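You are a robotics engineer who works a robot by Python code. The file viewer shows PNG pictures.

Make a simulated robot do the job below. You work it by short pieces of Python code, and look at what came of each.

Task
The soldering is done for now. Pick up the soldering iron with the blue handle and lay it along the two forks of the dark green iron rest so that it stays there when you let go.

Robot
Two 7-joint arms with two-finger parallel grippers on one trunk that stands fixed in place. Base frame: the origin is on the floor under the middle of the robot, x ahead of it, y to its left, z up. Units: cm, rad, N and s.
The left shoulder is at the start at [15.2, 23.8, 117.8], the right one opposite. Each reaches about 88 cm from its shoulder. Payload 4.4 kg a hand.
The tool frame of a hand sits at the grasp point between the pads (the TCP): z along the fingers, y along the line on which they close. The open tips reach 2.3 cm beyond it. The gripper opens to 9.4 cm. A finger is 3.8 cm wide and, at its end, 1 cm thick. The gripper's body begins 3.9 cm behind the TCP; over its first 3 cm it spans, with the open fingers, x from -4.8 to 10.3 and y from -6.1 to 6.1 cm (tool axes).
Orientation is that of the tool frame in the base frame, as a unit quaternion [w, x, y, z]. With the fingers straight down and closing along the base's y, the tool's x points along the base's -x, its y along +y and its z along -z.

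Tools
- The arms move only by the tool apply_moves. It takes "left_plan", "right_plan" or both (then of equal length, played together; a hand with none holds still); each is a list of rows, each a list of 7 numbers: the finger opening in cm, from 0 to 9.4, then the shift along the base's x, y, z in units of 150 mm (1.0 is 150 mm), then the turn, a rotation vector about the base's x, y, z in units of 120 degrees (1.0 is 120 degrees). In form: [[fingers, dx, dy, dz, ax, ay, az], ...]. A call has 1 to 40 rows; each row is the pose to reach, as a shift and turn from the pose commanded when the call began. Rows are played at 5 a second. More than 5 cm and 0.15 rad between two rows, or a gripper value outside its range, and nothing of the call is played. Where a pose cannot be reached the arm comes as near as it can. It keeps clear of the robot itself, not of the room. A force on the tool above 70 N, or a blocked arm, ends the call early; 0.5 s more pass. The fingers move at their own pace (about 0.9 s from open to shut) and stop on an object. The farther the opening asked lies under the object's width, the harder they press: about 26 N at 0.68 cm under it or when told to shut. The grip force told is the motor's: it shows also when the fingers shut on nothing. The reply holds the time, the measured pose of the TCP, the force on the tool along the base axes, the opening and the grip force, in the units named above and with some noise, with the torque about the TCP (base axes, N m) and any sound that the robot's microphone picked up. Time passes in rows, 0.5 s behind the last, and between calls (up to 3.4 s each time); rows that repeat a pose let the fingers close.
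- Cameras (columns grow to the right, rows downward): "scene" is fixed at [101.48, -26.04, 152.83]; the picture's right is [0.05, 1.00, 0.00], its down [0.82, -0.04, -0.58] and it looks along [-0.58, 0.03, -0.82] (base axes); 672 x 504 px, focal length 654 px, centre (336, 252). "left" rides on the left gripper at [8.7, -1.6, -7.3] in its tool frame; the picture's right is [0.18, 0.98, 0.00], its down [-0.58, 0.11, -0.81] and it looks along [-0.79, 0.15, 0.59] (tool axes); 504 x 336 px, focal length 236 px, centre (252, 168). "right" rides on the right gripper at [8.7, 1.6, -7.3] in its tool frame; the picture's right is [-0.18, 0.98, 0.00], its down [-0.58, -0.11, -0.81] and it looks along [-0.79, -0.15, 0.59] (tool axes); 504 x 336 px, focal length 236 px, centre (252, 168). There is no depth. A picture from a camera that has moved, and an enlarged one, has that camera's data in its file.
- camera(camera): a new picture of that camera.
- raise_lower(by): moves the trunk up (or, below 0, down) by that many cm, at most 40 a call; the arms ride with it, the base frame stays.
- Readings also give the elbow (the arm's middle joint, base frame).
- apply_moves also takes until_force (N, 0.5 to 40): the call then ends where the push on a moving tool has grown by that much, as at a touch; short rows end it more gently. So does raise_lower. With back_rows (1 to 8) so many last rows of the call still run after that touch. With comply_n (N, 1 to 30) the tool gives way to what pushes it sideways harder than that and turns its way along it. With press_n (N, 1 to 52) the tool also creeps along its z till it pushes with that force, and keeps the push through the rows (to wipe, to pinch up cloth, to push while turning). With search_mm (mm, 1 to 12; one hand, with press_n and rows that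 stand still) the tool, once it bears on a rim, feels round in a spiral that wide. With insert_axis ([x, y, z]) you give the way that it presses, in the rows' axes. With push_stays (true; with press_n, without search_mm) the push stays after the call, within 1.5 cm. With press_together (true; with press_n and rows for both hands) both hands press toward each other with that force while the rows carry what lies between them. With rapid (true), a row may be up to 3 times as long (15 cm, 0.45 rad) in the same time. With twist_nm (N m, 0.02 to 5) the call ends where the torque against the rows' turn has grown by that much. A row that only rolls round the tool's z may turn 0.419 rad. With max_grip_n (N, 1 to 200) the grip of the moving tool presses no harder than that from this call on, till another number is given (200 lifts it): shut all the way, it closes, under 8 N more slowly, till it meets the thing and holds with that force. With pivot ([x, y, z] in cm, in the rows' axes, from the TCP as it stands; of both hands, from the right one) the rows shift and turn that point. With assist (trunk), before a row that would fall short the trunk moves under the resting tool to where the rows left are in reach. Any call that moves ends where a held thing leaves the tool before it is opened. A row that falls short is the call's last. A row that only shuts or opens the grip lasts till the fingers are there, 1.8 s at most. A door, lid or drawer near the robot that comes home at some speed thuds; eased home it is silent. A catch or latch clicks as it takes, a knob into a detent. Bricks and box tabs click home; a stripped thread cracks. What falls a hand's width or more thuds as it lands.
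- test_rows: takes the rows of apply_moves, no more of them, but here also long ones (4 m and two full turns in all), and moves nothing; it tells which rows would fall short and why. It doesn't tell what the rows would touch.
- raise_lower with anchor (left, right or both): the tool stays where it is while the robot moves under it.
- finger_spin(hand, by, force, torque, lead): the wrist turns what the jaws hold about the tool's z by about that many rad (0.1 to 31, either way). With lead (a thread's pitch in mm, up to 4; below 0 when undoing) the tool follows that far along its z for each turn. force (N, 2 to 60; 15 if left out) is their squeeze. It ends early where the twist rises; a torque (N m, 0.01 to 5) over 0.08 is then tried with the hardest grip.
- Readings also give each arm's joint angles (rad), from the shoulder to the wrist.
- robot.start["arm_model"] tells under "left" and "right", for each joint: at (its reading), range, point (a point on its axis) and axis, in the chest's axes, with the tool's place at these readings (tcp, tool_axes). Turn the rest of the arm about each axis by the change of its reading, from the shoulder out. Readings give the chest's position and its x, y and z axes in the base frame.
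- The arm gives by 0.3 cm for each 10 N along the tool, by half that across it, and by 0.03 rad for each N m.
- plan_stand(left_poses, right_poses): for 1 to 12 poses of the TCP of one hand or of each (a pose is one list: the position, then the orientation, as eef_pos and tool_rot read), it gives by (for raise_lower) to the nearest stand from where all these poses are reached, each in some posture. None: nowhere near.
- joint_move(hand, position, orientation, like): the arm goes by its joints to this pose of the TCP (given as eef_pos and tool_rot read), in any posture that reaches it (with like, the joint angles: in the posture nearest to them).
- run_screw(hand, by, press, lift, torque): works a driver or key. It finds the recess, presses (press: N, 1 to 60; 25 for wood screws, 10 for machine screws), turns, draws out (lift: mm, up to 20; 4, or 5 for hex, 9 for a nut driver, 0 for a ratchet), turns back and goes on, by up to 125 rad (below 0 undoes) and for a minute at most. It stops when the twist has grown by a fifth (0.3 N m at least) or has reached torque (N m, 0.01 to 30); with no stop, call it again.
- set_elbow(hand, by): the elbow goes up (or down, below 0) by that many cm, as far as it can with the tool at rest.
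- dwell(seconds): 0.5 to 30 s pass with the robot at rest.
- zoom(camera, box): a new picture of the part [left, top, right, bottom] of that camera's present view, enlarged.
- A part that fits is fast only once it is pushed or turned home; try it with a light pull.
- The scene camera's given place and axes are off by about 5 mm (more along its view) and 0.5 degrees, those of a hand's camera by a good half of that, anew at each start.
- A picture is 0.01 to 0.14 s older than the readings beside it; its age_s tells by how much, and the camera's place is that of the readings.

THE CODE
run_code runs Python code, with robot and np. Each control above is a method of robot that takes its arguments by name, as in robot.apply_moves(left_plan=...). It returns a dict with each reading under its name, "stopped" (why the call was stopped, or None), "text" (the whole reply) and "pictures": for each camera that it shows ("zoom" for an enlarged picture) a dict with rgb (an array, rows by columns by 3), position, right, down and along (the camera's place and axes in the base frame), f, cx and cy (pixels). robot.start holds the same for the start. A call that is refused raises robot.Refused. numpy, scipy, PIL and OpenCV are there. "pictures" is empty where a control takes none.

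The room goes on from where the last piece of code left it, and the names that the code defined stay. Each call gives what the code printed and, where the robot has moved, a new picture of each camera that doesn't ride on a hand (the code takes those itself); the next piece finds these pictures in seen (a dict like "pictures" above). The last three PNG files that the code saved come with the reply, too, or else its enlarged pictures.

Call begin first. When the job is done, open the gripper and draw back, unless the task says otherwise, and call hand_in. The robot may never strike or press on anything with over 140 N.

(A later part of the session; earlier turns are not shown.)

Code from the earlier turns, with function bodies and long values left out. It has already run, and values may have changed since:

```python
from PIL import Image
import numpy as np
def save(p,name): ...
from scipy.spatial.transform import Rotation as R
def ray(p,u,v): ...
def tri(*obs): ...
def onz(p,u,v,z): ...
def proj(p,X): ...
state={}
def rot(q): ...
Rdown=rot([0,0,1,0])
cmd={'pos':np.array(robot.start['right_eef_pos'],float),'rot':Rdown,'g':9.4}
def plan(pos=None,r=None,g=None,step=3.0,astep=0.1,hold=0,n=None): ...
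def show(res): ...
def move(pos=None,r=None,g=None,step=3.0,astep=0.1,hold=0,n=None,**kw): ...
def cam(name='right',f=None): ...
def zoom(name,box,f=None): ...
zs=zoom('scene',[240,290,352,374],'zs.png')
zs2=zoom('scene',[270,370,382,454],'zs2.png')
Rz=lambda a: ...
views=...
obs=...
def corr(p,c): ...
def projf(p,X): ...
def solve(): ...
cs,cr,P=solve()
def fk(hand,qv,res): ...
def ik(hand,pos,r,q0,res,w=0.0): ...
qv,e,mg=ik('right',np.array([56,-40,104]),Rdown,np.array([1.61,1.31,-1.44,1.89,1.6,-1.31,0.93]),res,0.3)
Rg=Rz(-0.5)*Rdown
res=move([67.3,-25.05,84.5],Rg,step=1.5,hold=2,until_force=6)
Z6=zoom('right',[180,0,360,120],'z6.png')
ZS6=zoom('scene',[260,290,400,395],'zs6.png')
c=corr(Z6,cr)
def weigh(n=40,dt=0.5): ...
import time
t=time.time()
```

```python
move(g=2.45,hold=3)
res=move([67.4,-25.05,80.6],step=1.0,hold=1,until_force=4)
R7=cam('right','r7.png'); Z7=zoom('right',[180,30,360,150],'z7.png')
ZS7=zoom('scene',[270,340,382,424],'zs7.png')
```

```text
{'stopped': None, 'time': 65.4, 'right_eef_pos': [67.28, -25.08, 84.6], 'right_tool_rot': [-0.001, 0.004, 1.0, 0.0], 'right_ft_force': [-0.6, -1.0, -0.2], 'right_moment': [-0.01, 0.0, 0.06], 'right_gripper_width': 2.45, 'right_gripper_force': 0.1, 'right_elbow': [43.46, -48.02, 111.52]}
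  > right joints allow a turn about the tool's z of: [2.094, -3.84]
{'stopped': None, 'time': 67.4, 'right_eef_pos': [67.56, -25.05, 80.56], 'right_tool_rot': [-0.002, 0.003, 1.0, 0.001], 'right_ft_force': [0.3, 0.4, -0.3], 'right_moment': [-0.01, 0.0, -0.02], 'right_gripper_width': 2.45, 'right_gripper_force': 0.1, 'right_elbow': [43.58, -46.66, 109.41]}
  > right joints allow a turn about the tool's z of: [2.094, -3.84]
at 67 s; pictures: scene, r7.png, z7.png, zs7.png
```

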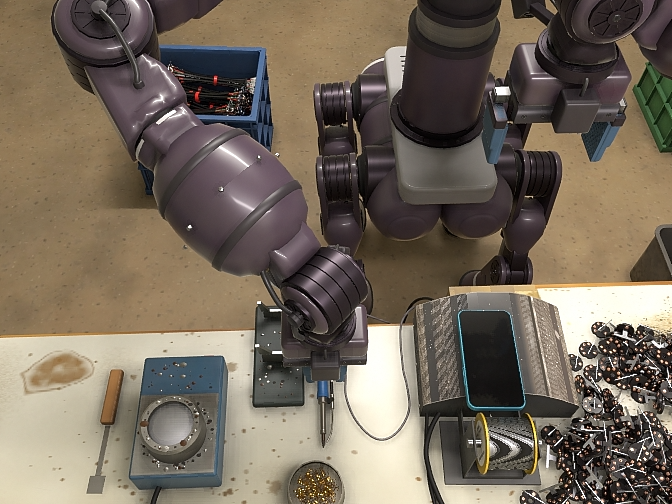

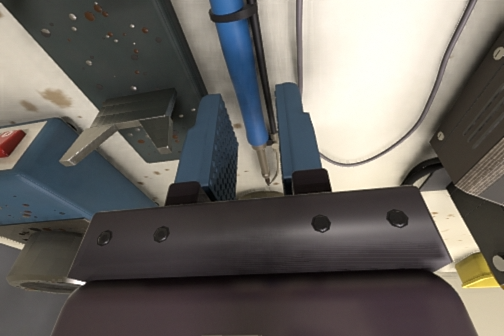

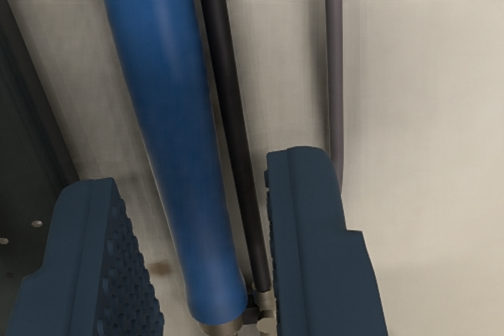

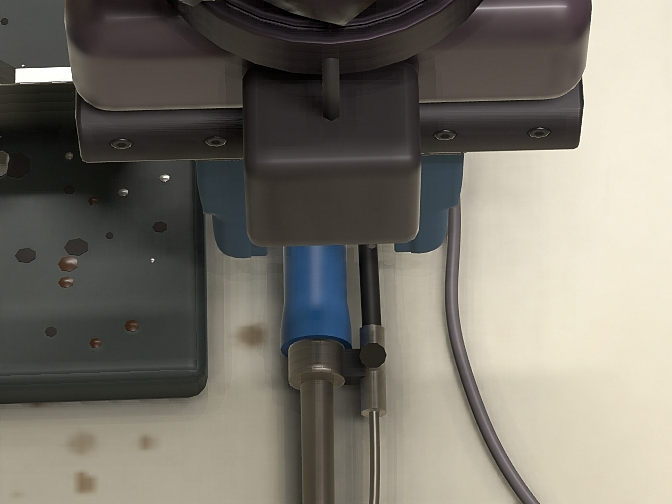

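```python
res=move([67.4,-25.05,78.7],step=0.12,until_force=2.5)
R8=cam('right','r8.png'); 
ZS8=zoom('scene',[270,340,382,424],'zs8.png')
```

```text
{'stopped': None, 'time': 71.0, 'right_eef_pos': [67.53, -25.0, 78.74], 'right_tool_rot': [-0.001, 0.003, 1.0, 0.0], 'right_ft_force': [0.5, 0.4, -0.4], 'right_moment': [0.0, -0.03, -0.01], 'right_gripper_width': 2.45, 'right_gripper_force': 0.1, 'right_elbow': [43.6, -46.69, 108.19]}
  > right joints allow a turn about the tool's z of: [2.094, -3.84]
at 71 s; pictures: scene, r8.png, zs8.png
```

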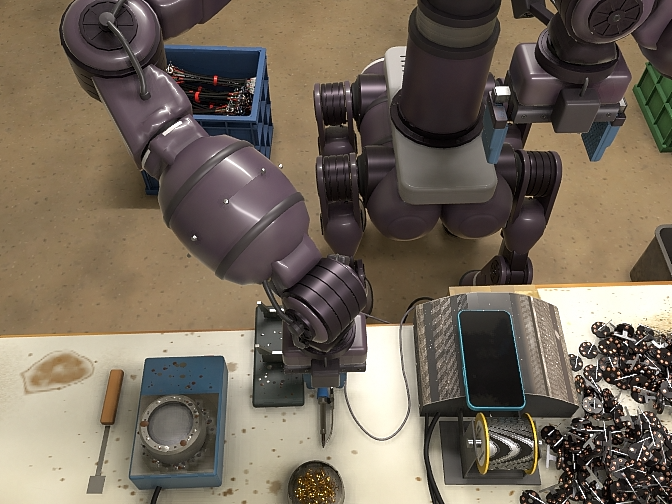

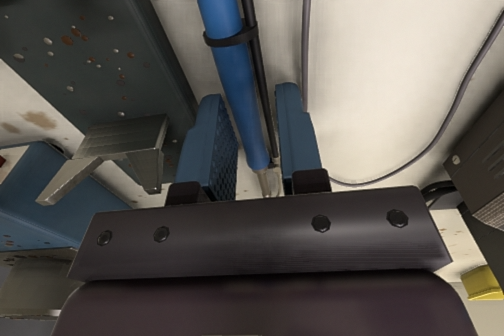

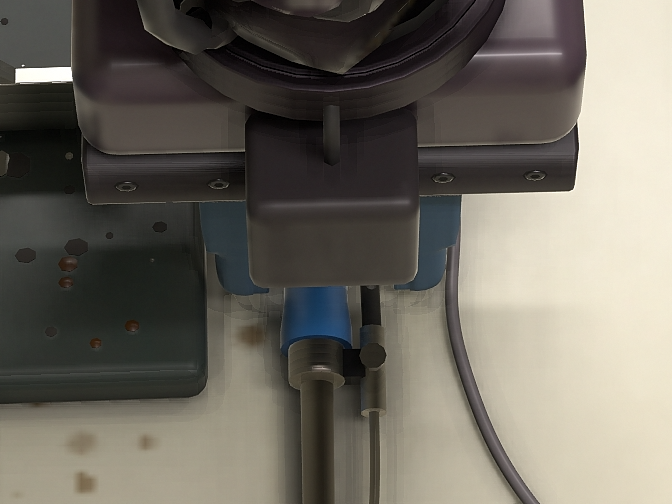

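```python
res=move([67.4,-25.05,78.1],step=0.06,until_force=2.0)
print(robot.dwell(seconds=2)['right_mean force'])
R8=cam('right','r8.png'); 
ZS8=zoom('scene',[270,340,382,424],'zs8.png')
```

```text
{'stopped': "stopped in row 11 (right hand): the force on the tool changed by as much as was asked; the commanded pose now lies on the row's line, as far along as the tool got", 'time': 73.7, 'right_eef_pos': [67.52, -25.21, 78.34], 'right_tool_rot': [-0.001, 0.003, 1.0, -0.001], 'right_ft_force': [0.1, 0.8, -0.9], 'right_moment': [-0.01, -0.01, -0.01], 'right_gripper_width': 2.45, 'right_gripper_force': 0.0, 'right_elbow': [43.72, -46.7, 108.01]}
  > right joints allow a turn about the tool's z of: [2.269, -3.84]
  > stopped in row 11 (right hand): the force on the tool changed by as much as was asked; the commanded pose now lies on the row's line, as far along as the tool got
[-0.03, -0.06, -0.02]
at 76 s; pictures: scene, r8.png, zs8.png
```

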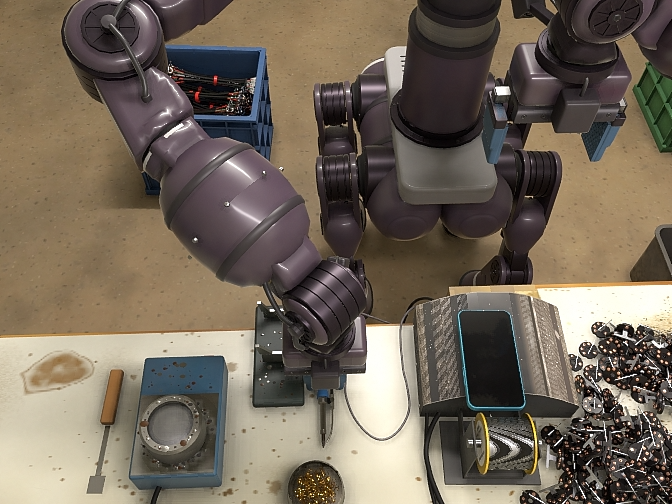

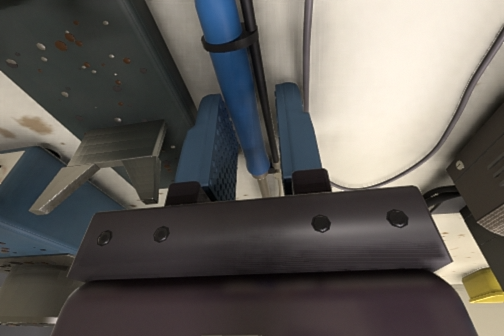

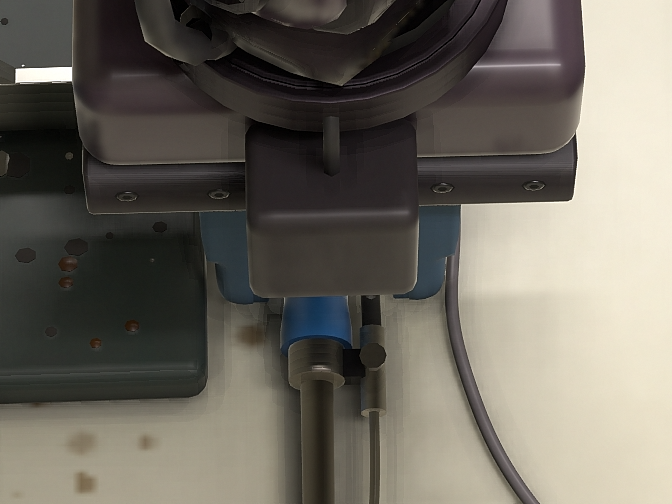

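```python
Z8=zoom('right',[20,90,200,210],'z8.png')
cmd.update(pos=np.array([67.4,-25.05,78.32]),rot=Rg)
move([67.4,-25.05,78.42],hold=1)
res=move(g=0.0,hold=6,max_grip_n=16)
R9=cam('right','r9.png')
ZS9=zoom('scene',[270,370,382,454],'zs9.png')
```

```text
{'stopped': None, 'time': 76.2, 'right_eef_pos': [67.56, -24.99, 78.36], 'right_tool_rot': [-0.001, 0.003, 1.0, -0.001], 'right_ft_force': [0.2, -0.2, 0.0], 'right_moment': [-0.01, 0.0, 0.02], 'right_gripper_width': 2.45, 'right_gripper_force': 0.0, 'right_elbow': [43.72, -46.7, 108.01]}
  > right joints allow a turn about the tool's z of: [2.269, -3.84]
{'stopped': None, 'time': 78.1, 'right_eef_pos': [67.55, -25.0, 78.36], 'right_tool_rot': [-0.002, 0.002, 1.0, 0.0], 'right_ft_force': [-0.2, 0.5, -0.3], 'right_moment': [0.0, 0.0, 0.04], 'right_gripper_width': 1.99, 'right_gripper_force': 14.5, 'right_elbow': [43.96, -46.53, 108.1]}
  > right joints allow a turn about the tool's z of: [2.269, -3.84]
at 78 s; pictures: scene, z8.png, r9.png, zs9.png
```

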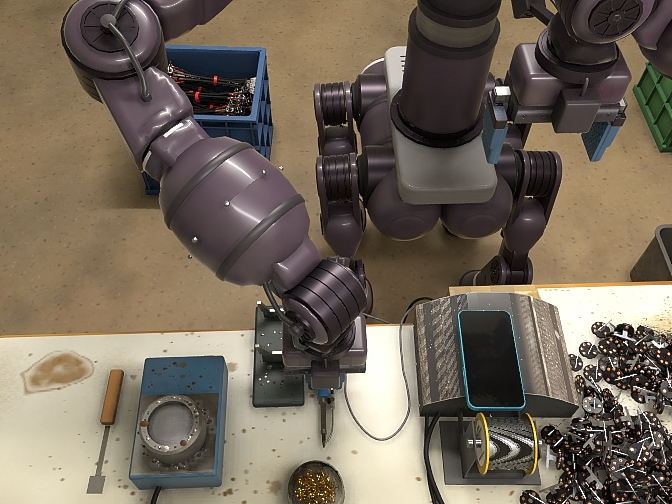

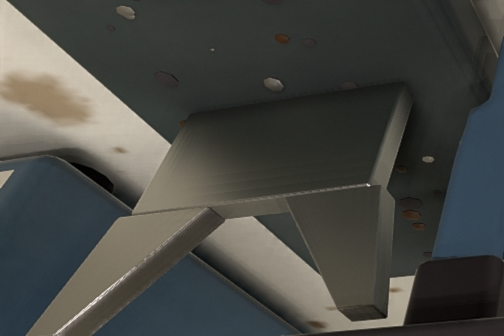

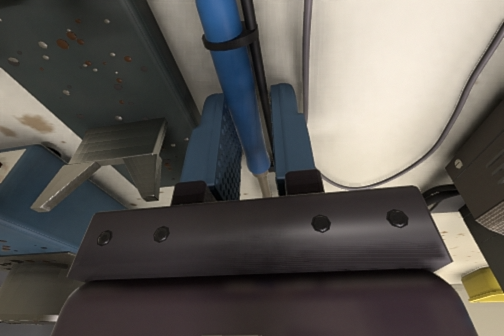

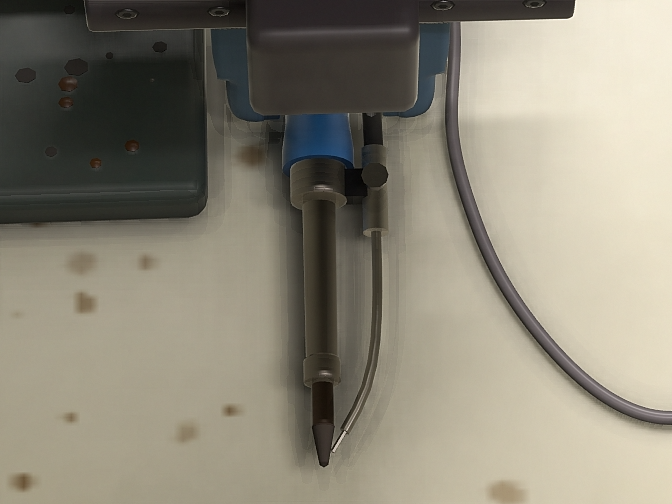

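```python
Zg=zoom('right',[180,0,360,120])
res=move([67.4,-25.05,80.4],step=0.4,until_force=6)
res=move([67.4,-25.05,85.5],step=0.6,hold=2,until_force=6)
R10=cam('right','r10.png')
ZS10=zoom('scene',[230,270,440,470],'zs10.png')
print(robot.dwell(seconds=10)['right_mean force'])
```

```text
{'stopped': None, 'time': 79.7, 'right_eef_pos': [67.58, -24.91, 80.3], 'right_tool_rot': [-0.001, 0.003, 1.0, 0.001], 'right_ft_force': [-0.3, -1.0, -0.7], 'right_moment': [0.02, -0.01, 0.0], 'right_gripper_width': 1.99, 'right_gripper_force': 14.6, 'right_elbow': [43.52, -47.05, 109.04]}
  > right joints allow a turn about the tool's z of: [2.094, -3.84]
{'stopped': None, 'time': 82.2, 'right_eef_pos': [67.44, -25.1, 85.41], 'right_tool_rot': [-0.001, 0.003, 1.0, 0.0], 'right_ft_force': [-0.4, -0.3, -1.0], 'right_moment': [0.01, 0.01, 0.01], 'right_gripper_width': 1.99, 'right_gripper_force': 14.2, 'right_elbow': [43.3, -47.88, 111.58]}
  > right joints allow a turn about the tool's z of: [2.094, -3.84]
[0.01, -0.01, -0.75]
at 92 s; pictures: scene, r10.png, zs10.png
```

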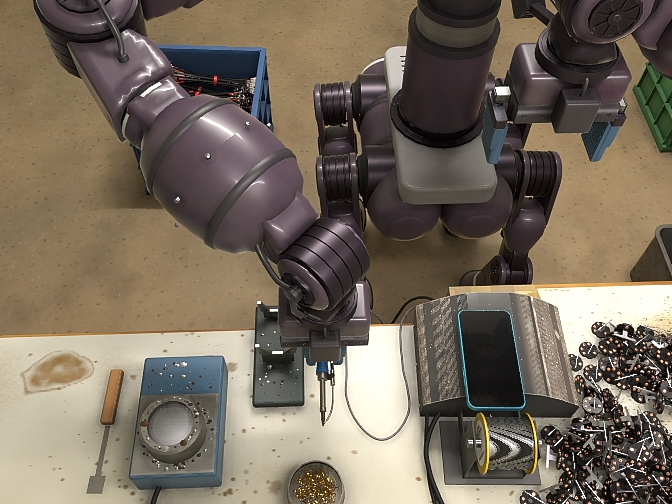

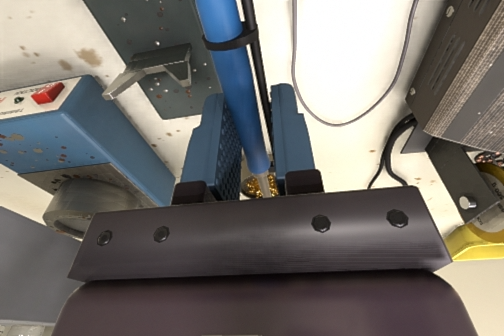

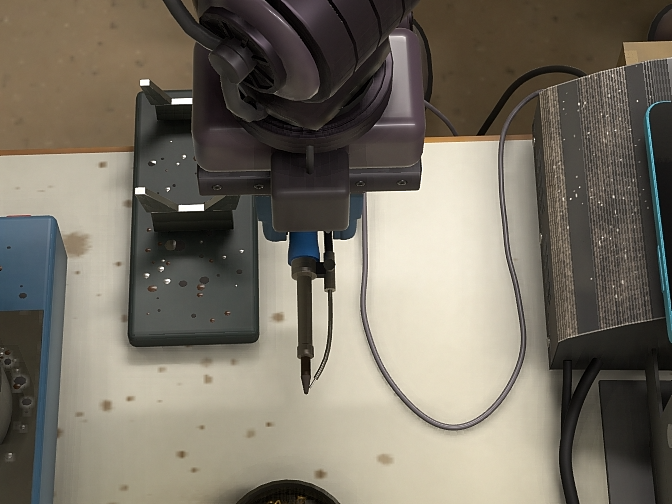

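```python
lc={'pos':np.array([55.88,-2.45,106.63]),'rot':Rdown}
def lplan(pos,r,step=3.0,astep=0.1):
    d=np.array(pos,float)-lc['pos']; rv=(r*lc['rot'].inv()).as_rotvec()
    n=int(max(1,np.ceil(np.linalg.norm(d)/step),np.ceil(np.linalg.norm(rv)/astep)))
    return [[9.4]+list(map(float,d*k/n/15))+list(map(float,rv*k/n/(2*np.pi/3))) for k in range(1,n+1)]
Ry=lambda a: R.from_rotvec([0,np.radians(a),0]); Rx=lambda a: R.from_rotvec([np.radians(a),0,0])
for pos,r in [([58,-6,101],Rz(-80)*Rdown),([58,-6,101],Rx(-12)*Rz(-80)*Rdown),([54,-6,99],Rx(-12)*Rz(-70)*Rdown)]:
    print(robot.test_rows(left_plan=lplan(pos,r))['text'])
Ms=[];Fs=[]
for i in range(120):
    r=robot.dwell(seconds=0.5); Ms.append(r['right_moment']); Fs.append(r['right_mean force'])
print(np.mean(Ms,0),np.std(Ms,0)/np.sqrt(len(Ms)),np.mean(Fs,0))
```

```text
every row is in reach
every row is in reach
every row is in reach
[ 0.00158333 -0.01816667 -0.00075   ] [0.00178339 0.00193643 0.00179955] [ 0.02058333  0.02008333 -0.83533333]
at 154 s; pictures: scene
```

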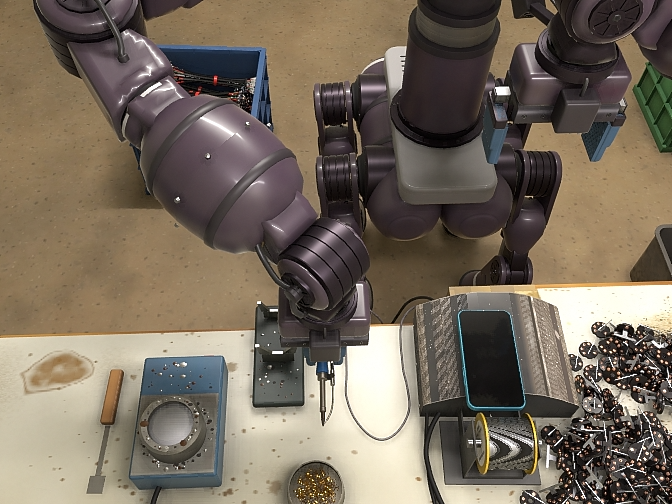

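```python
def lmove(pos,r,**kw):
    rows=lplan(pos,r); res=robot.apply_moves(left_plan=rows+[rows[-1]],**kw)
    lc.update(pos=np.array(pos,float),rot=r)
    print({k:res.get(k) for k in ['stopped','left_eef_pos','left_tool_rot','left_ft_force','left_elbow','right_eef_pos']})
    if 'out of reach' in res['text']: print(res['text'])
    return res
lmove([59,-5,101],Rx(-12)*Rz(-80)*Rdown)
L1=cam('left','l1.png')
c=proj(L1,[63,-28,81]);print(c)
ZL1=zoom('left',[int(c[0])-90,max(0,int(c[1])-60),int(c[0])+90,max(0,int(c[1])-60)+120],'zl1.png')
```

```text
{'stopped': None, 'left_eef_pos': [58.82, -4.89, 101.38], 'left_tool_rot': [0.066, 0.614, 0.783, -0.076], 'left_ft_force': [-0.4, -0.4, -0.1], 'left_elbow': [51.65, 32.1, 115.02], 'right_eef_pos': [67.45, -25.1, 85.42]}
time: 157.1
left_eef_pos: [58.82, -4.89, 101.38]
left_tool_rot: [0.066, 0.614, 0.783, -0.076]
left_ft_force: [-0.4, -0.4, -0.1]
left_moment: [0.04, -0.04, 0.0]
left_gripper_width: 9.4
left_gripper_force: 0.1
left_joint angles: [1.677, 0.66, -1.175, 1.777, -1.625, 1.442, -3.011]
left_elbow: [51.65, 32.1, 115.02]
left hand out of reach, approached as far as the arm can: row 15 (row 15: joint 7 at its end (1 is at the shoulder); short by 0.4 cm and 0.07 rad)
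right_eef_pos: [67.45, -25.1, 85.42]
right_tool_rot: [-0.001, 0.003, 1.0, 0.0]
right_ft_force: [-0.1, 0.1, -1.2]
right_moment: [-0.03, -0.02, 0.0]
right_gripper_width: 1.99
right_gripper_force: 14.8
right_joint angles: [1.393, 1.068, -1.312, 1.6, 1.433, -1.292, 0.859]
right_elbow: [43.3, -47.88, 111.58]
left joints allow a turn about the tool's z of: [0.0, -6.109]
trunk travel left (down, up): [-17.5, 21.4]
chest position: [10.61, 0.08, 116.69]
chest axes: [[0.9574, 0.0, -0.2888], [0.0, 1.0, 0.0001], [0.2888, -0.0001, 0.9574]]
[227.9 112.5]
at 158 s; pictures: scene, l1.png, zl1.png
```

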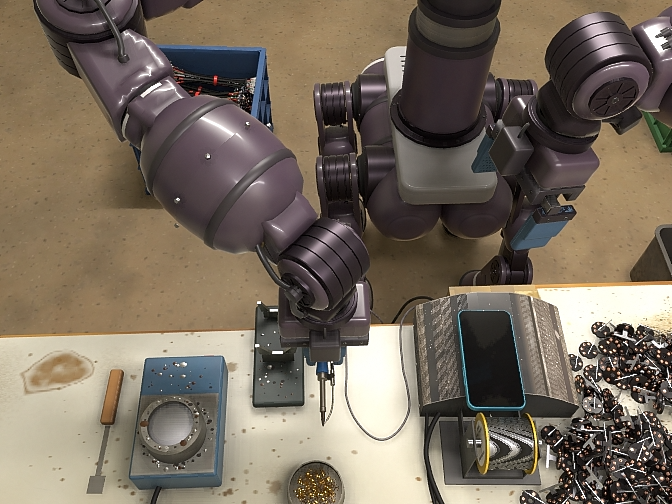

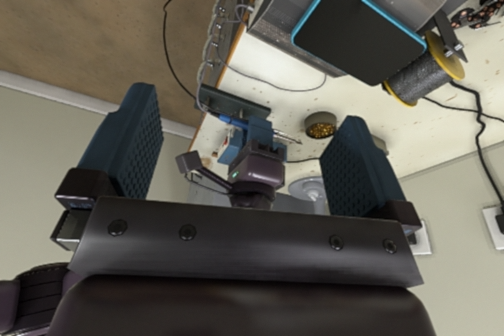

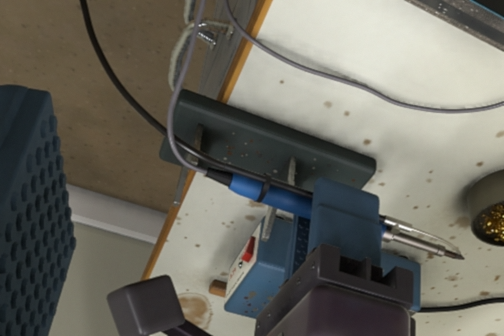

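```python
res=robot.dwell(seconds=0.5)
lc.update(pos=np.array(res['left_eef_pos'],float),rot=rot(res['left_tool_rot']))
Z10=zoom('right',[90,30,210,110],'z10.png')
def up(p,box,k,f):
    im=Image.fromarray(np.asarray(p['rgb'],dtype=np.uint8)).crop(box); im.resize((im.width*k,im.height*k),Image.LANCZOS).save(f)
up(R7,(50,80,190,180),5,'u7.png')
up(R9,(20,115,180,225),5,'u9.png')
```

```text
at 158 s; pictures: scene, z10.png, u7.png, u9.png
```

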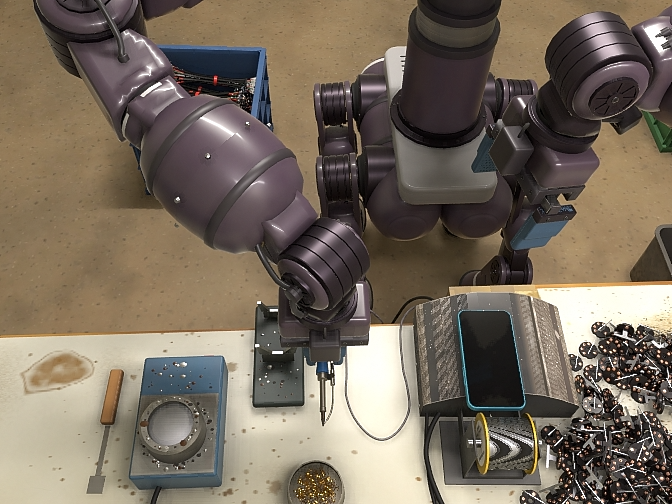

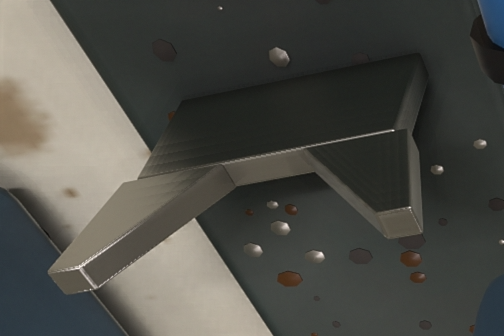

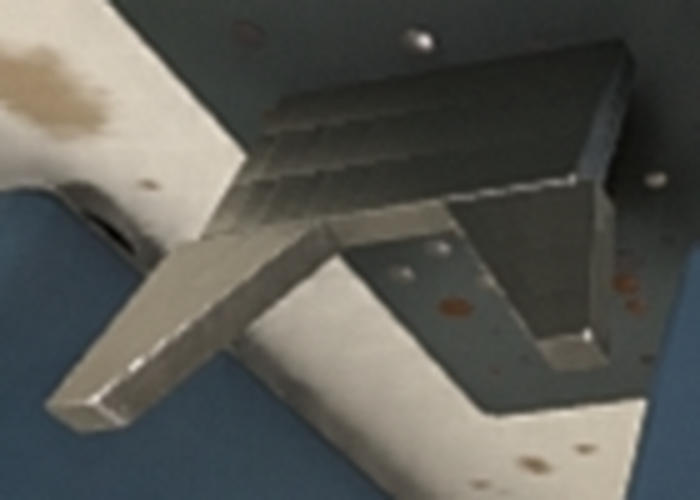

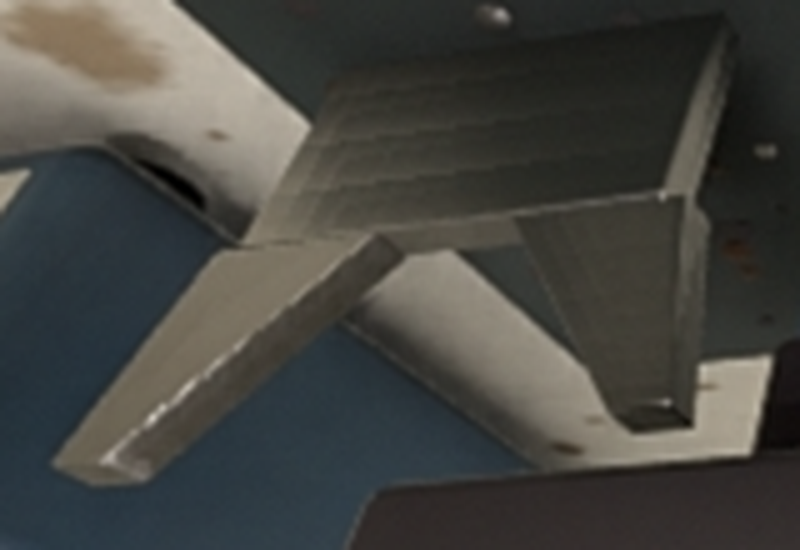

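```python
views.update(Z10=(Z10,'r'),R7=(R7,'r'),R9=(R9,'r'),Z8=(Z8,'r'))
obs['frontL'].update(Z10=(72,281),R7=(50+88/5,80+417/5),R9=(20+102/5,115+474/5))
obs['frontR'].update(Z10=(399,222),R7=(50+572/5,80+352/5),R9=(20+655/5,115+417/5),Z8=(362,312))
obs['ffloor'].update(Z10=(270,167),R7=(50+392/5,80+228/5),R9=(20+455/5,115+237/5))
obs['stainA'].update()
views.update(Z6=(Z6,'r'),Z7=(Z7,'r'),zs8=(ZS8,'s'))
obs['stainA'].update(Z6=(168,259),Z7=(160,270))
cs,cr,P=solve()
# finger tips in the tool frame
c=corr(Z6,cr); print('fingers hand',[onz(c,u,v,82.3) for u,v in [(104,264),(280,234)]])
c=corr(ZS6,cs); print('fingers scene',[onz(c,u,v,82.3) for u,v in [(251,376),(371,373)]])
zs2C,zsC=corr(zs2,cs),corr(zs,cs); za=P['stainA'][2]+0.7
for n,p,uv in [('hfront',zs2C,(316,160)),('band',zsC,(490,303)),('relief end',zsC,(489,177))]: print(n,onz(p,*uv,za))
```

```text
scene [ 0.5083  0.3436 -0.183  -0.0037  0.0017 -0.0132] hand [-0.177   0.3169  0.3849 -0.0048  0.0019 -0.002 ] rms 0.9137640856352202
rearL [ 59.4  -33.13  81.32] [0.03 0.12 0.03 0.1  0.07 0.15]
rearR [ 59.41 -28.49  81.36] [0.02 0.1  0.02 0.09 0.04 0.07]
frontL [ 65.77 -33.07  81.88] [0.07 0.07 0.05 0.05 0.06 0.07 0.05 0.14 0.03]
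frontR [ 65.72 -28.45  81.89] [0.   0.02 0.08 0.08 0.09 0.09 0.11 0.04 0.09]
tip [ 76.8  -25.43  77.15] [0.02 0.17 0.04 0.05 0.11]
screw [ 71.09 -24.24  77.78] [0.01 0.01 0.13 0.09]
ffloor [ 65.75 -30.75  79.96] [0.02 0.06 0.06 0.04 0.04 0.08 0.08 0.09 0.02]
rfloor [ 59.38 -30.79  79.36] [0.03 0.1  0.04 0.07]
stainA [ 70.01 -26.66  76.43] [0.05 0.1  0.07 0.06 0.08]
stainB [ 77.21 -21.73  76.47] [0.02 0.05 0.16]
stainC [ 65.79 -36.87  76.32] [0.05 0.02 0.07 0.12]
stainD [ 61.35 -35.66  76.4 ] [0.02 0.04 0.03 0.06 0.07]
blob [ 61.85 -30.65  77.76] [0.06 0.09 0.06 0.05 0.11]
hrear [ 61.15 -25.3   77.33] [0.06 0.13 0.07 0.09 0.12 0.12]
fingers hand [array([ 65.81, -26.66,  82.3 ]), array([ 65.79, -23.61,  82.3 ])]
fingers scene [array([ 69.08, -26.52,  82.3 ]), array([ 69.09, -23.6 ,  82.3 ])]
hfront [ 70.48 -25.38  77.13]
band [ 62.82 -25.33  77.13]
relief end [ 59.73 -25.28  77.13]
at 158 s; pictures: none, as the robot has not moved
```

```python
Rp=Ry(-5.4)*Rz(0.1)*Rdown
move([63.1,-25.05,87.2],Rp,step=0.7,astep=0.02,until_force=5)
move([63.1,-30.72,87.2],Rp,step=0.7,hold=2,until_force=5)
def lview(X=[63,-30.5,81],w=135,f='zl.png'):
    L=cam('left'); c=proj(L,X); h=w*2/3
    b=[int(c[0]-w/2),int(max(0,c[1]-h/2))]; b+=[b[0]+w,int(b[1]+h)]
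    p=zoom('left',b); Image.fromarray(np.asarray(p['rgb'],dtype=np.uint8)).rotate(180).resize((1008,672),Image.LANCZOS).save(f); return p
R11=cam('right','r11.png')
ZL2=lview(w=150)
ZS11=zoom('scene',[210,270,378,396],'zs11.png')
```

```text
{'stopped': None, 'time': 160.6, 'right_eef_pos': [63.13, -25.06, 87.07], 'right_tool_rot': [0.046, -0.001, 0.999, -0.001], 'right_ft_force': [-0.3, -0.4, -1.3], 'right_moment': [-0.02, -0.03, 0.0], 'right_gripper_width': 1.99, 'right_gripper_force': 14.2, 'right_elbow': [40.94, -50.72, 113.26]}
  > right joints allow a turn about the tool's z of: [2.094, -4.014]
{'stopped': None, 'time': 163.4, 'right_eef_pos': [63.14, -30.72, 87.15], 'right_tool_rot': [0.046, -0.001, 0.999, -0.001], 'right_ft_force': [-0.3, 0.1, -0.7], 'right_moment': [-0.01, -0.01, -0.02], 'right_gripper_width': 1.99, 'right_gripper_force': 14.4, 'right_elbow': [37.82, -53.52, 114.29]}
  > right joints allow a turn about the tool's z of: [2.094, -3.84]
at 163 s; pictures: scene, r11.png, zl.png, zs11.png
```

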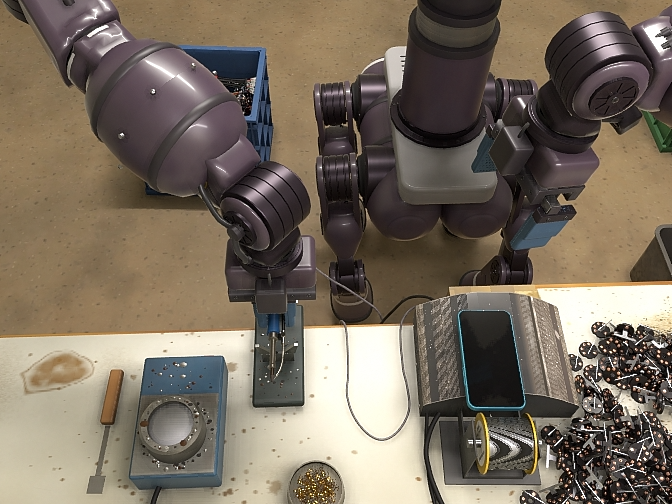

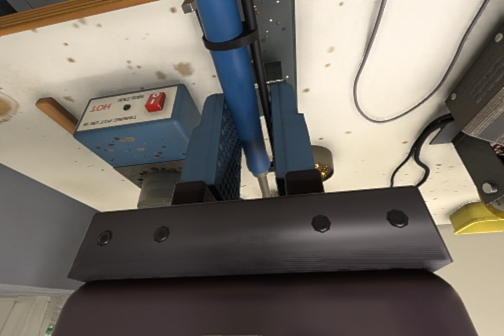

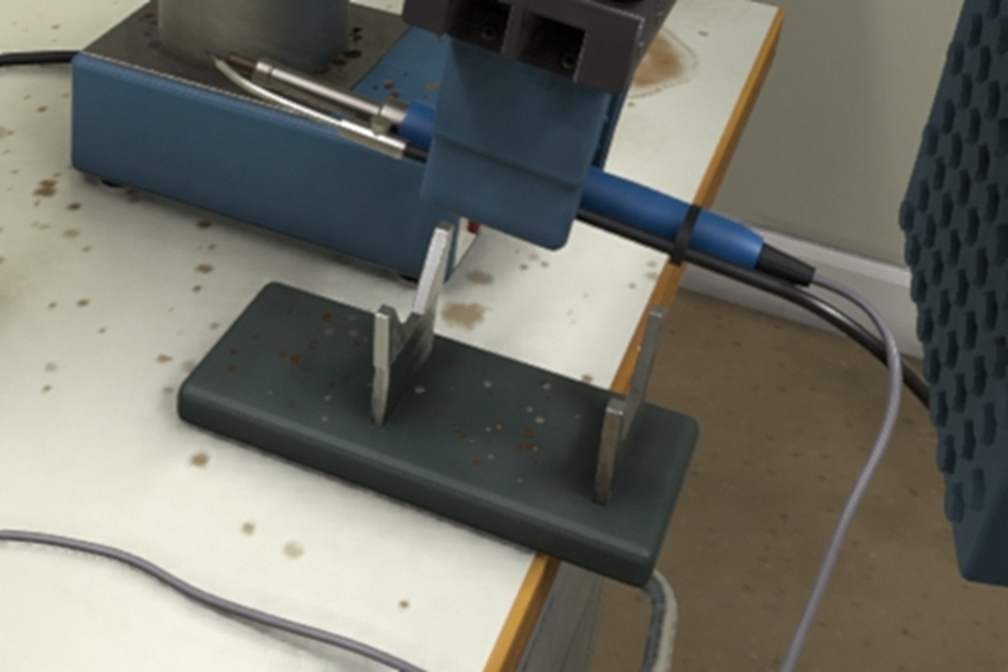

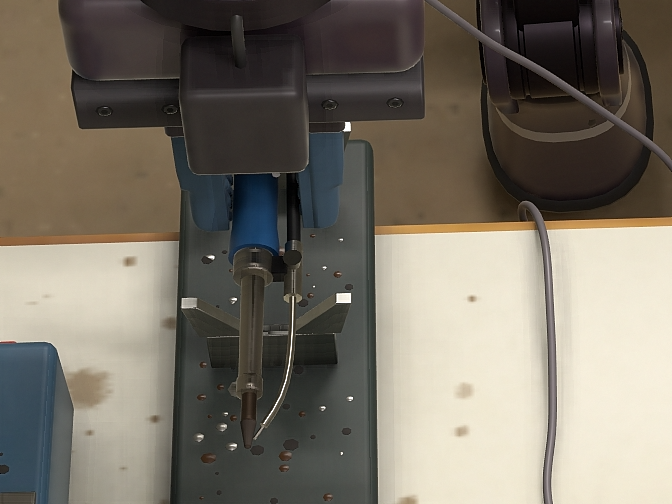

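```python
move([63.1,-30.72,83.0],Rp,step=0.35,hold=2,until_force=2.0)
R12=cam('right','r12.png')
ZL3=lview(w=110)
ZS12=zoom('scene',[222,310,334,394],'zs12.png')
Ms=[];Fs=[]
for i in range(150):
    r=robot.dwell(seconds=0.5); Ms.append(r['right_moment']); Fs.append(r['right_mean force'])
print(np.mean(Ms,0),np.std(Ms,0)/np.sqrt(len(Ms)),np.mean(Fs,0))
```

```text
{'stopped': None, 'time': 166.7, 'right_eef_pos': [62.98, -30.81, 82.99], 'right_tool_rot': [0.046, -0.001, 0.999, -0.001], 'right_ft_force': [0.1, 0.0, -0.4], 'right_moment': [-0.02, -0.05, 0.0], 'right_gripper_width': 1.99, 'right_gripper_force': 14.1, 'right_elbow': [38.66, -52.78, 112.43]}
  > right joints allow a turn about the tool's z of: [2.094, -3.84]
[ 0.0008     -0.01153333 -0.00046667] [0.00155926 0.00171461 0.00153865] [-0.01306667  0.03073333 -0.7906    ]
at 243 s; pictures: scene, r12.png, zl.png, zs12.png
```

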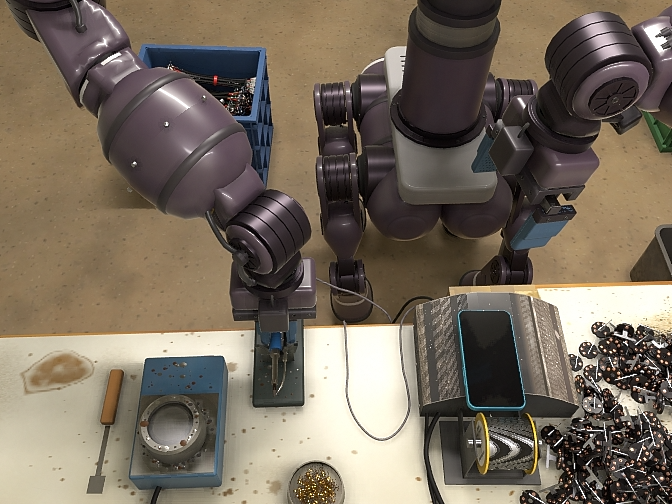

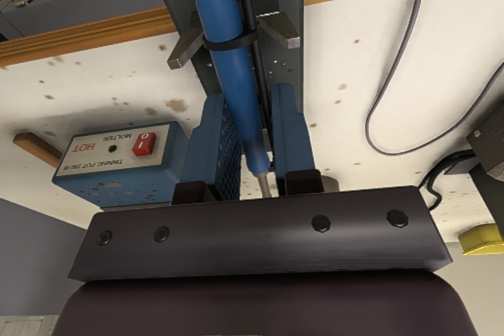

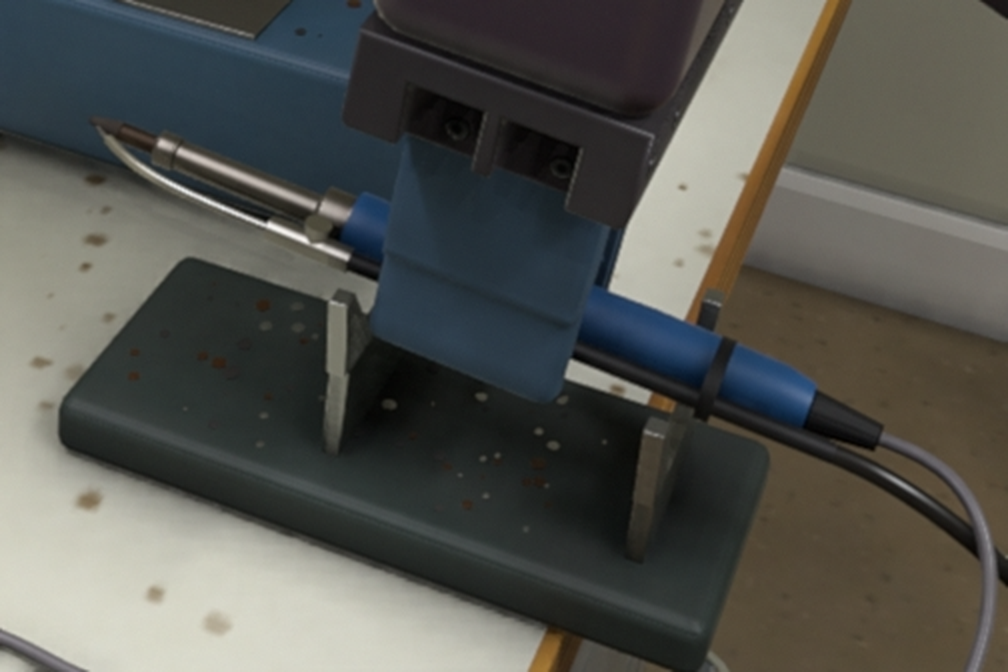

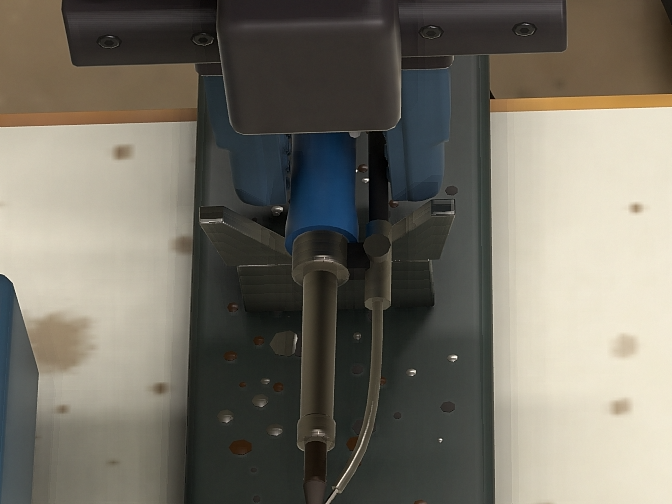

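```python
r=robot.dwell(seconds=0.5); print(r['right_eef_pos'],r['right_tool_rot'])
ZS12=zoom('scene',[222,310,334,394],'zs12.png')
Z12=zoom('right',[160,0,310,100],'z12.png')
c=corr(ZS12,cs)
print('fork tips',onz(c,212,214,81.88),onz(c,443,207,81.88))
print('handle/tube',onz(c,290,205,81.8),onz(c,356,205,81.8),onz(c,389,205,81.8),'collar',onz(c,320,262,81.9),'barrel end',onz(c,316,430,82.2))
```

```text
[62.98, -30.81, 83.0] [0.046, -0.001, 0.999, -0.001]
fork tips [ 65.72 -33.08  81.88] [ 65.71 -28.46  81.88]
handle/tube [ 65.53 -31.53  81.8 ] [ 65.57 -30.21  81.8 ] [ 65.59 -29.55  81.8 ] collar [ 66.86 -30.9   81.9 ] barrel end [ 70.57 -30.89  82.2 ]
at 244 s; pictures: scene, zs12.png, z12.png
```

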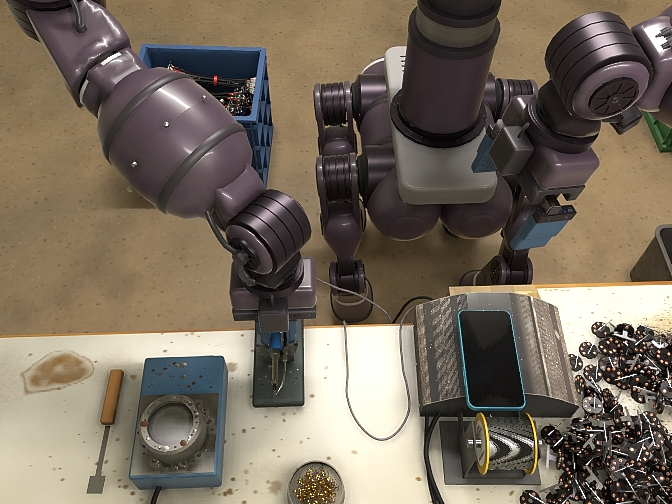

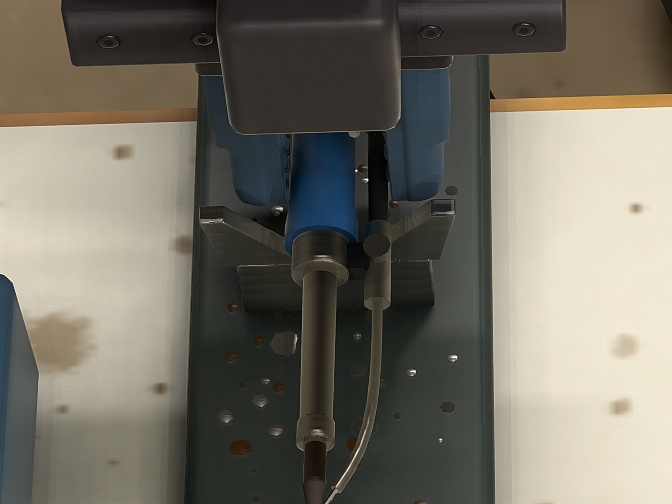

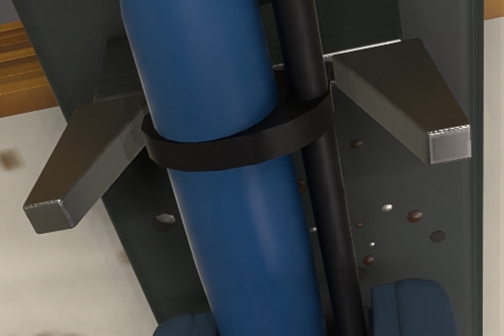

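```python
c=corr(Z12,cr)
print('rear tips',onz(c,49,217,81.34),onz(c,449,145,81.34))
for z in (80.9,81.1,81.3):
    print(z,'band',onz(c,143,135,z),onz(c,333,110,z),'handle',onz(c,178,215,z),onz(c,303,200,z),'tube',onz(c,341,195,z))
# axis of the handle in the tool frame from the hand camera: two tangent planes + radius
def tang(c,p1,p2):
    o,d1=ray(c,*p1);_,d2=ray(c,*p2); n=np.cross(d1,d2); return o,n/np.linalg.norm(n)
o,n1=tang(c,(168,170),(212,310)); o,n2=tang(c,(293,157),(327,330))
if n1[1]<0:n1=-n1
if n2[1]>0:n2=-n2
for x in (59.4,62,65.7):
    A=np.array([n1[1:],n2[1:]]); b=np.array([0.67+n1@o-n1[0]*x,0.67+n2@o-n2[0]*x]); print(x,np.linalg.solve(A,b))
```

```text
rear tips [ 59.36 -33.13  81.34] [ 59.36 -28.55  81.34]
80.9 band [ 58.88 -31.86  80.9 ] [ 59.   -29.74  80.9 ] handle [ 59.91 -31.79  80.9 ] [ 60.   -30.26  80.9 ] tube [ 60.02 -29.8   80.9 ]
81.1 band [ 58.77 -31.8   81.1 ] [ 58.89 -29.73  81.1 ] handle [ 59.78 -31.73  81.1 ] [ 59.86 -30.24  81.1 ] tube [ 59.88 -29.79  81.1 ]
81.3 band [ 58.66 -31.74  81.3 ] [ 58.78 -29.72  81.3 ] handle [ 59.64 -31.68  81.3 ] [ 59.73 -30.21  81.3 ] tube [ 59.75 -29.78  81.3 ]
59.4 [-30.88413562  81.45448099]
62 [-30.86220188  81.91285937]
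65.7 [-30.83098849  82.56516708]
at 244 s; pictures: none, as the robot has not moved
```

```python
move([63.17,-30.87,82.6],Rp,step=0.1,hold=1,until_force=2.0)
res=move([63.17,-30.87,81.2],Rp,step=0.05,until_force=1.5)
r=robot.dwell(seconds=5); print(r['right_mean force'],r['right_eef_pos'])
R13=cam('right','r13.png')
ZL4=lview(w=110)
ZS13=zoom('scene',[222,310,334,394],'zs13.png')
```

```text
{'stopped': None, 'time': 245.0, 'right_eef_pos': [63.15, -30.9, 82.44], 'right_tool_rot': [0.046, -0.001, 0.999, -0.001], 'right_ft_force': [-0.6, -0.1, -0.3], 'right_moment': [-0.03, 0.0, 0.04], 'right_gripper_width': 1.99, 'right_gripper_force': 14.5, 'right_elbow': [38.63, -53.1, 112.33]}
  > right joints allow a turn about the tool's z of: [2.094, -3.84]
{'stopped': "stopped in row 15 (right hand): the force on the tool changed by as much as was asked; the commanded pose now lies on the row's line, as far along as the tool got", 'time': 248.6, 'right_eef_pos': [63.25, -30.88, 81.86], 'right_tool_rot': [0.046, -0.001, 0.999, -0.001], 'right_ft_force': [-0.4, 2.1, -1.7], 'right_moment': [-0.01, 0.0, 0.03], 'right_gripper_width': 1.99, 'right_gripper_force': 14.7, 'right_elbow': [38.73, -52.66, 111.87]}
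  > right joints allow a turn about the tool's z of: [2.094, -3.84]
  > stopped in row 15 (right hand): the force on the tool changed by as much as was asked; the commanded pose now lies on the row's line, as far along as the tool got
[-0.12, 0.6, -0.45] [63.26, -30.89, 81.88]
at 254 s; pictures: scene, r13.png, zl.png, zs13.png
```

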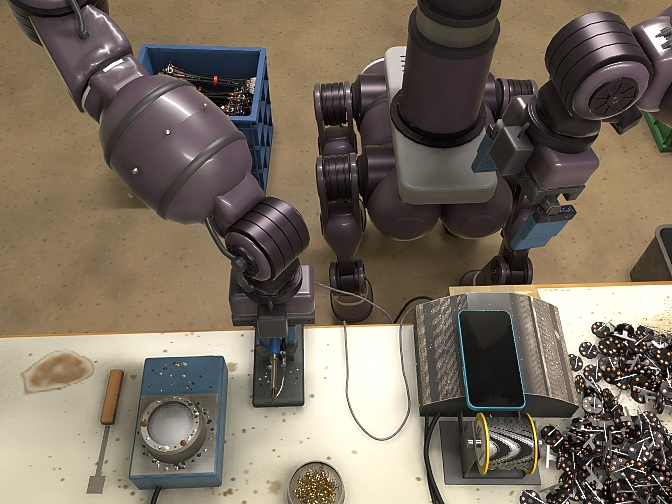

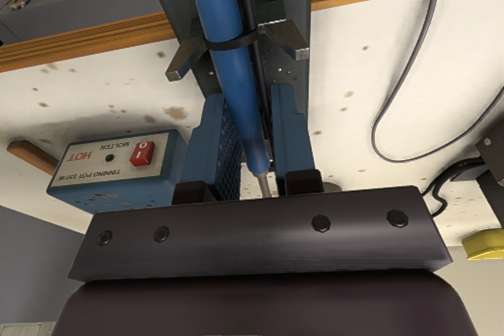

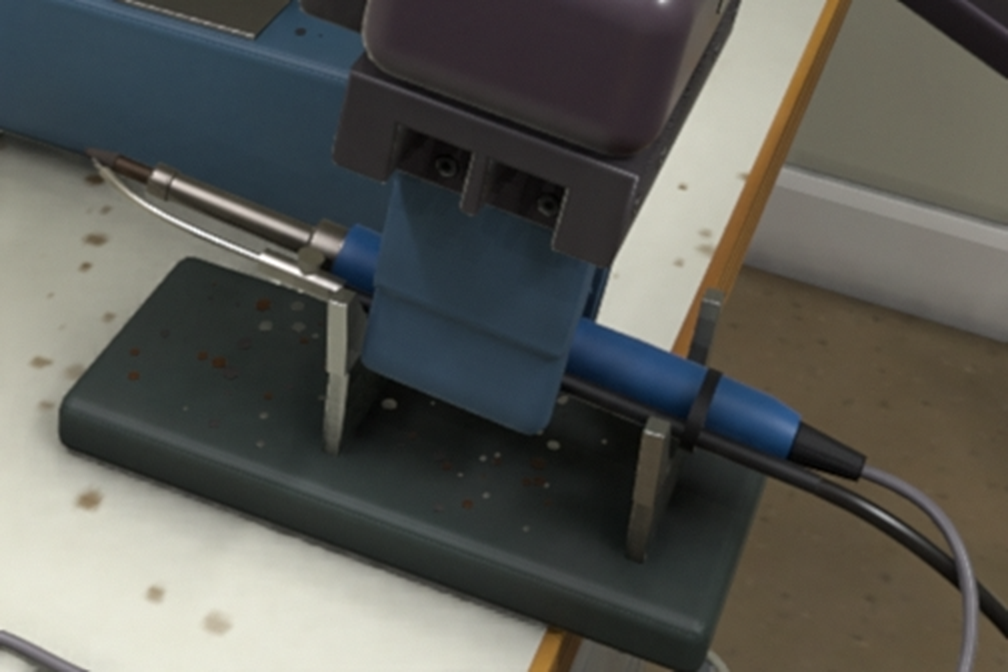

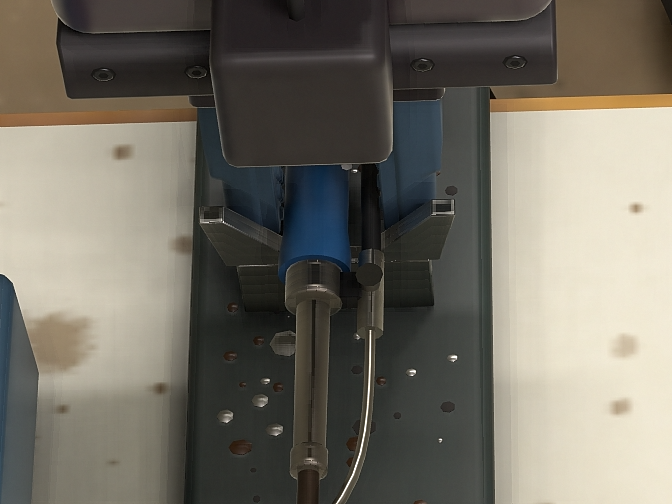

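```python
cmd.update(pos=np.array([63.17,-30.87,81.87]),rot=Rp)
for k in range(6):
    tgt=cmd['pos']+np.array([0,0.04 if k==0 else 0,-0.05])
    rows,pos,rr,g=plan(tgt,Rp,n=2); res=robot.apply_moves(right_plan=rows); cmd.update(pos=pos)
    r=robot.dwell(seconds=4); F=np.array(r['right_mean force']); print(pos,r['right_eef_pos'],F,r['right_moment'])
    if F[2]>0.0 or abs(F[1])>1.2: break
```

```text
[ 63.17 -30.83  81.82] [63.12, -30.83, 81.97] [ 0.01 -0.1  -0.76] [0.03, -0.05, -0.02]
[ 63.17 -30.83  81.77] [63.42, -30.77, 81.8] [-0.01 -0.39 -0.35] [0.01, -0.06, -0.02]
[ 63.17 -30.83  81.72] [63.07, -30.74, 81.85] [0.39 0.69 2.03] [0.02, -0.02, 0.04]
at 268 s; pictures: scene
```

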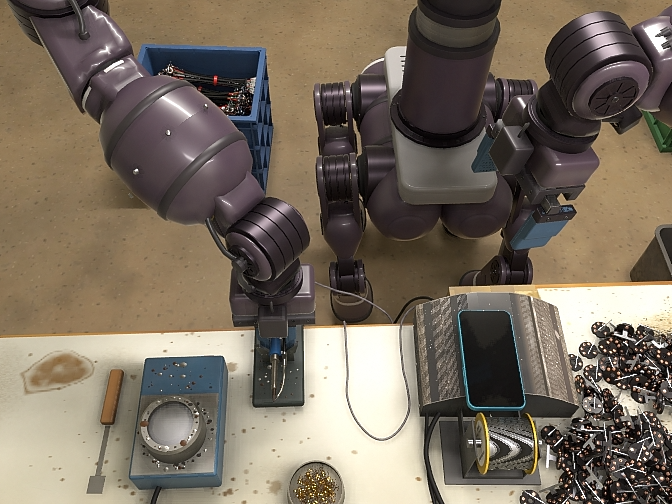

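```python
Ms=[];Fs=[]
for i in range(25):
    r=robot.dwell(seconds=0.5); Ms.append(r['right_moment']); Fs.append(r['right_mean force'])
print(np.mean(Ms,0),np.mean(Fs,0))
Z14=zoom('right',[160,0,320,107],'z14.png')
ZL5=lview(w=110)
ZS14=zoom('scene',[222,320,334,404],'zs14.png')
```

```text
[ 0.0188 -0.0252  0.012 ] [0.0844 0.5896 1.886 ]
at 280 s; pictures: scene, z14.png, zl.png, zs14.png
```

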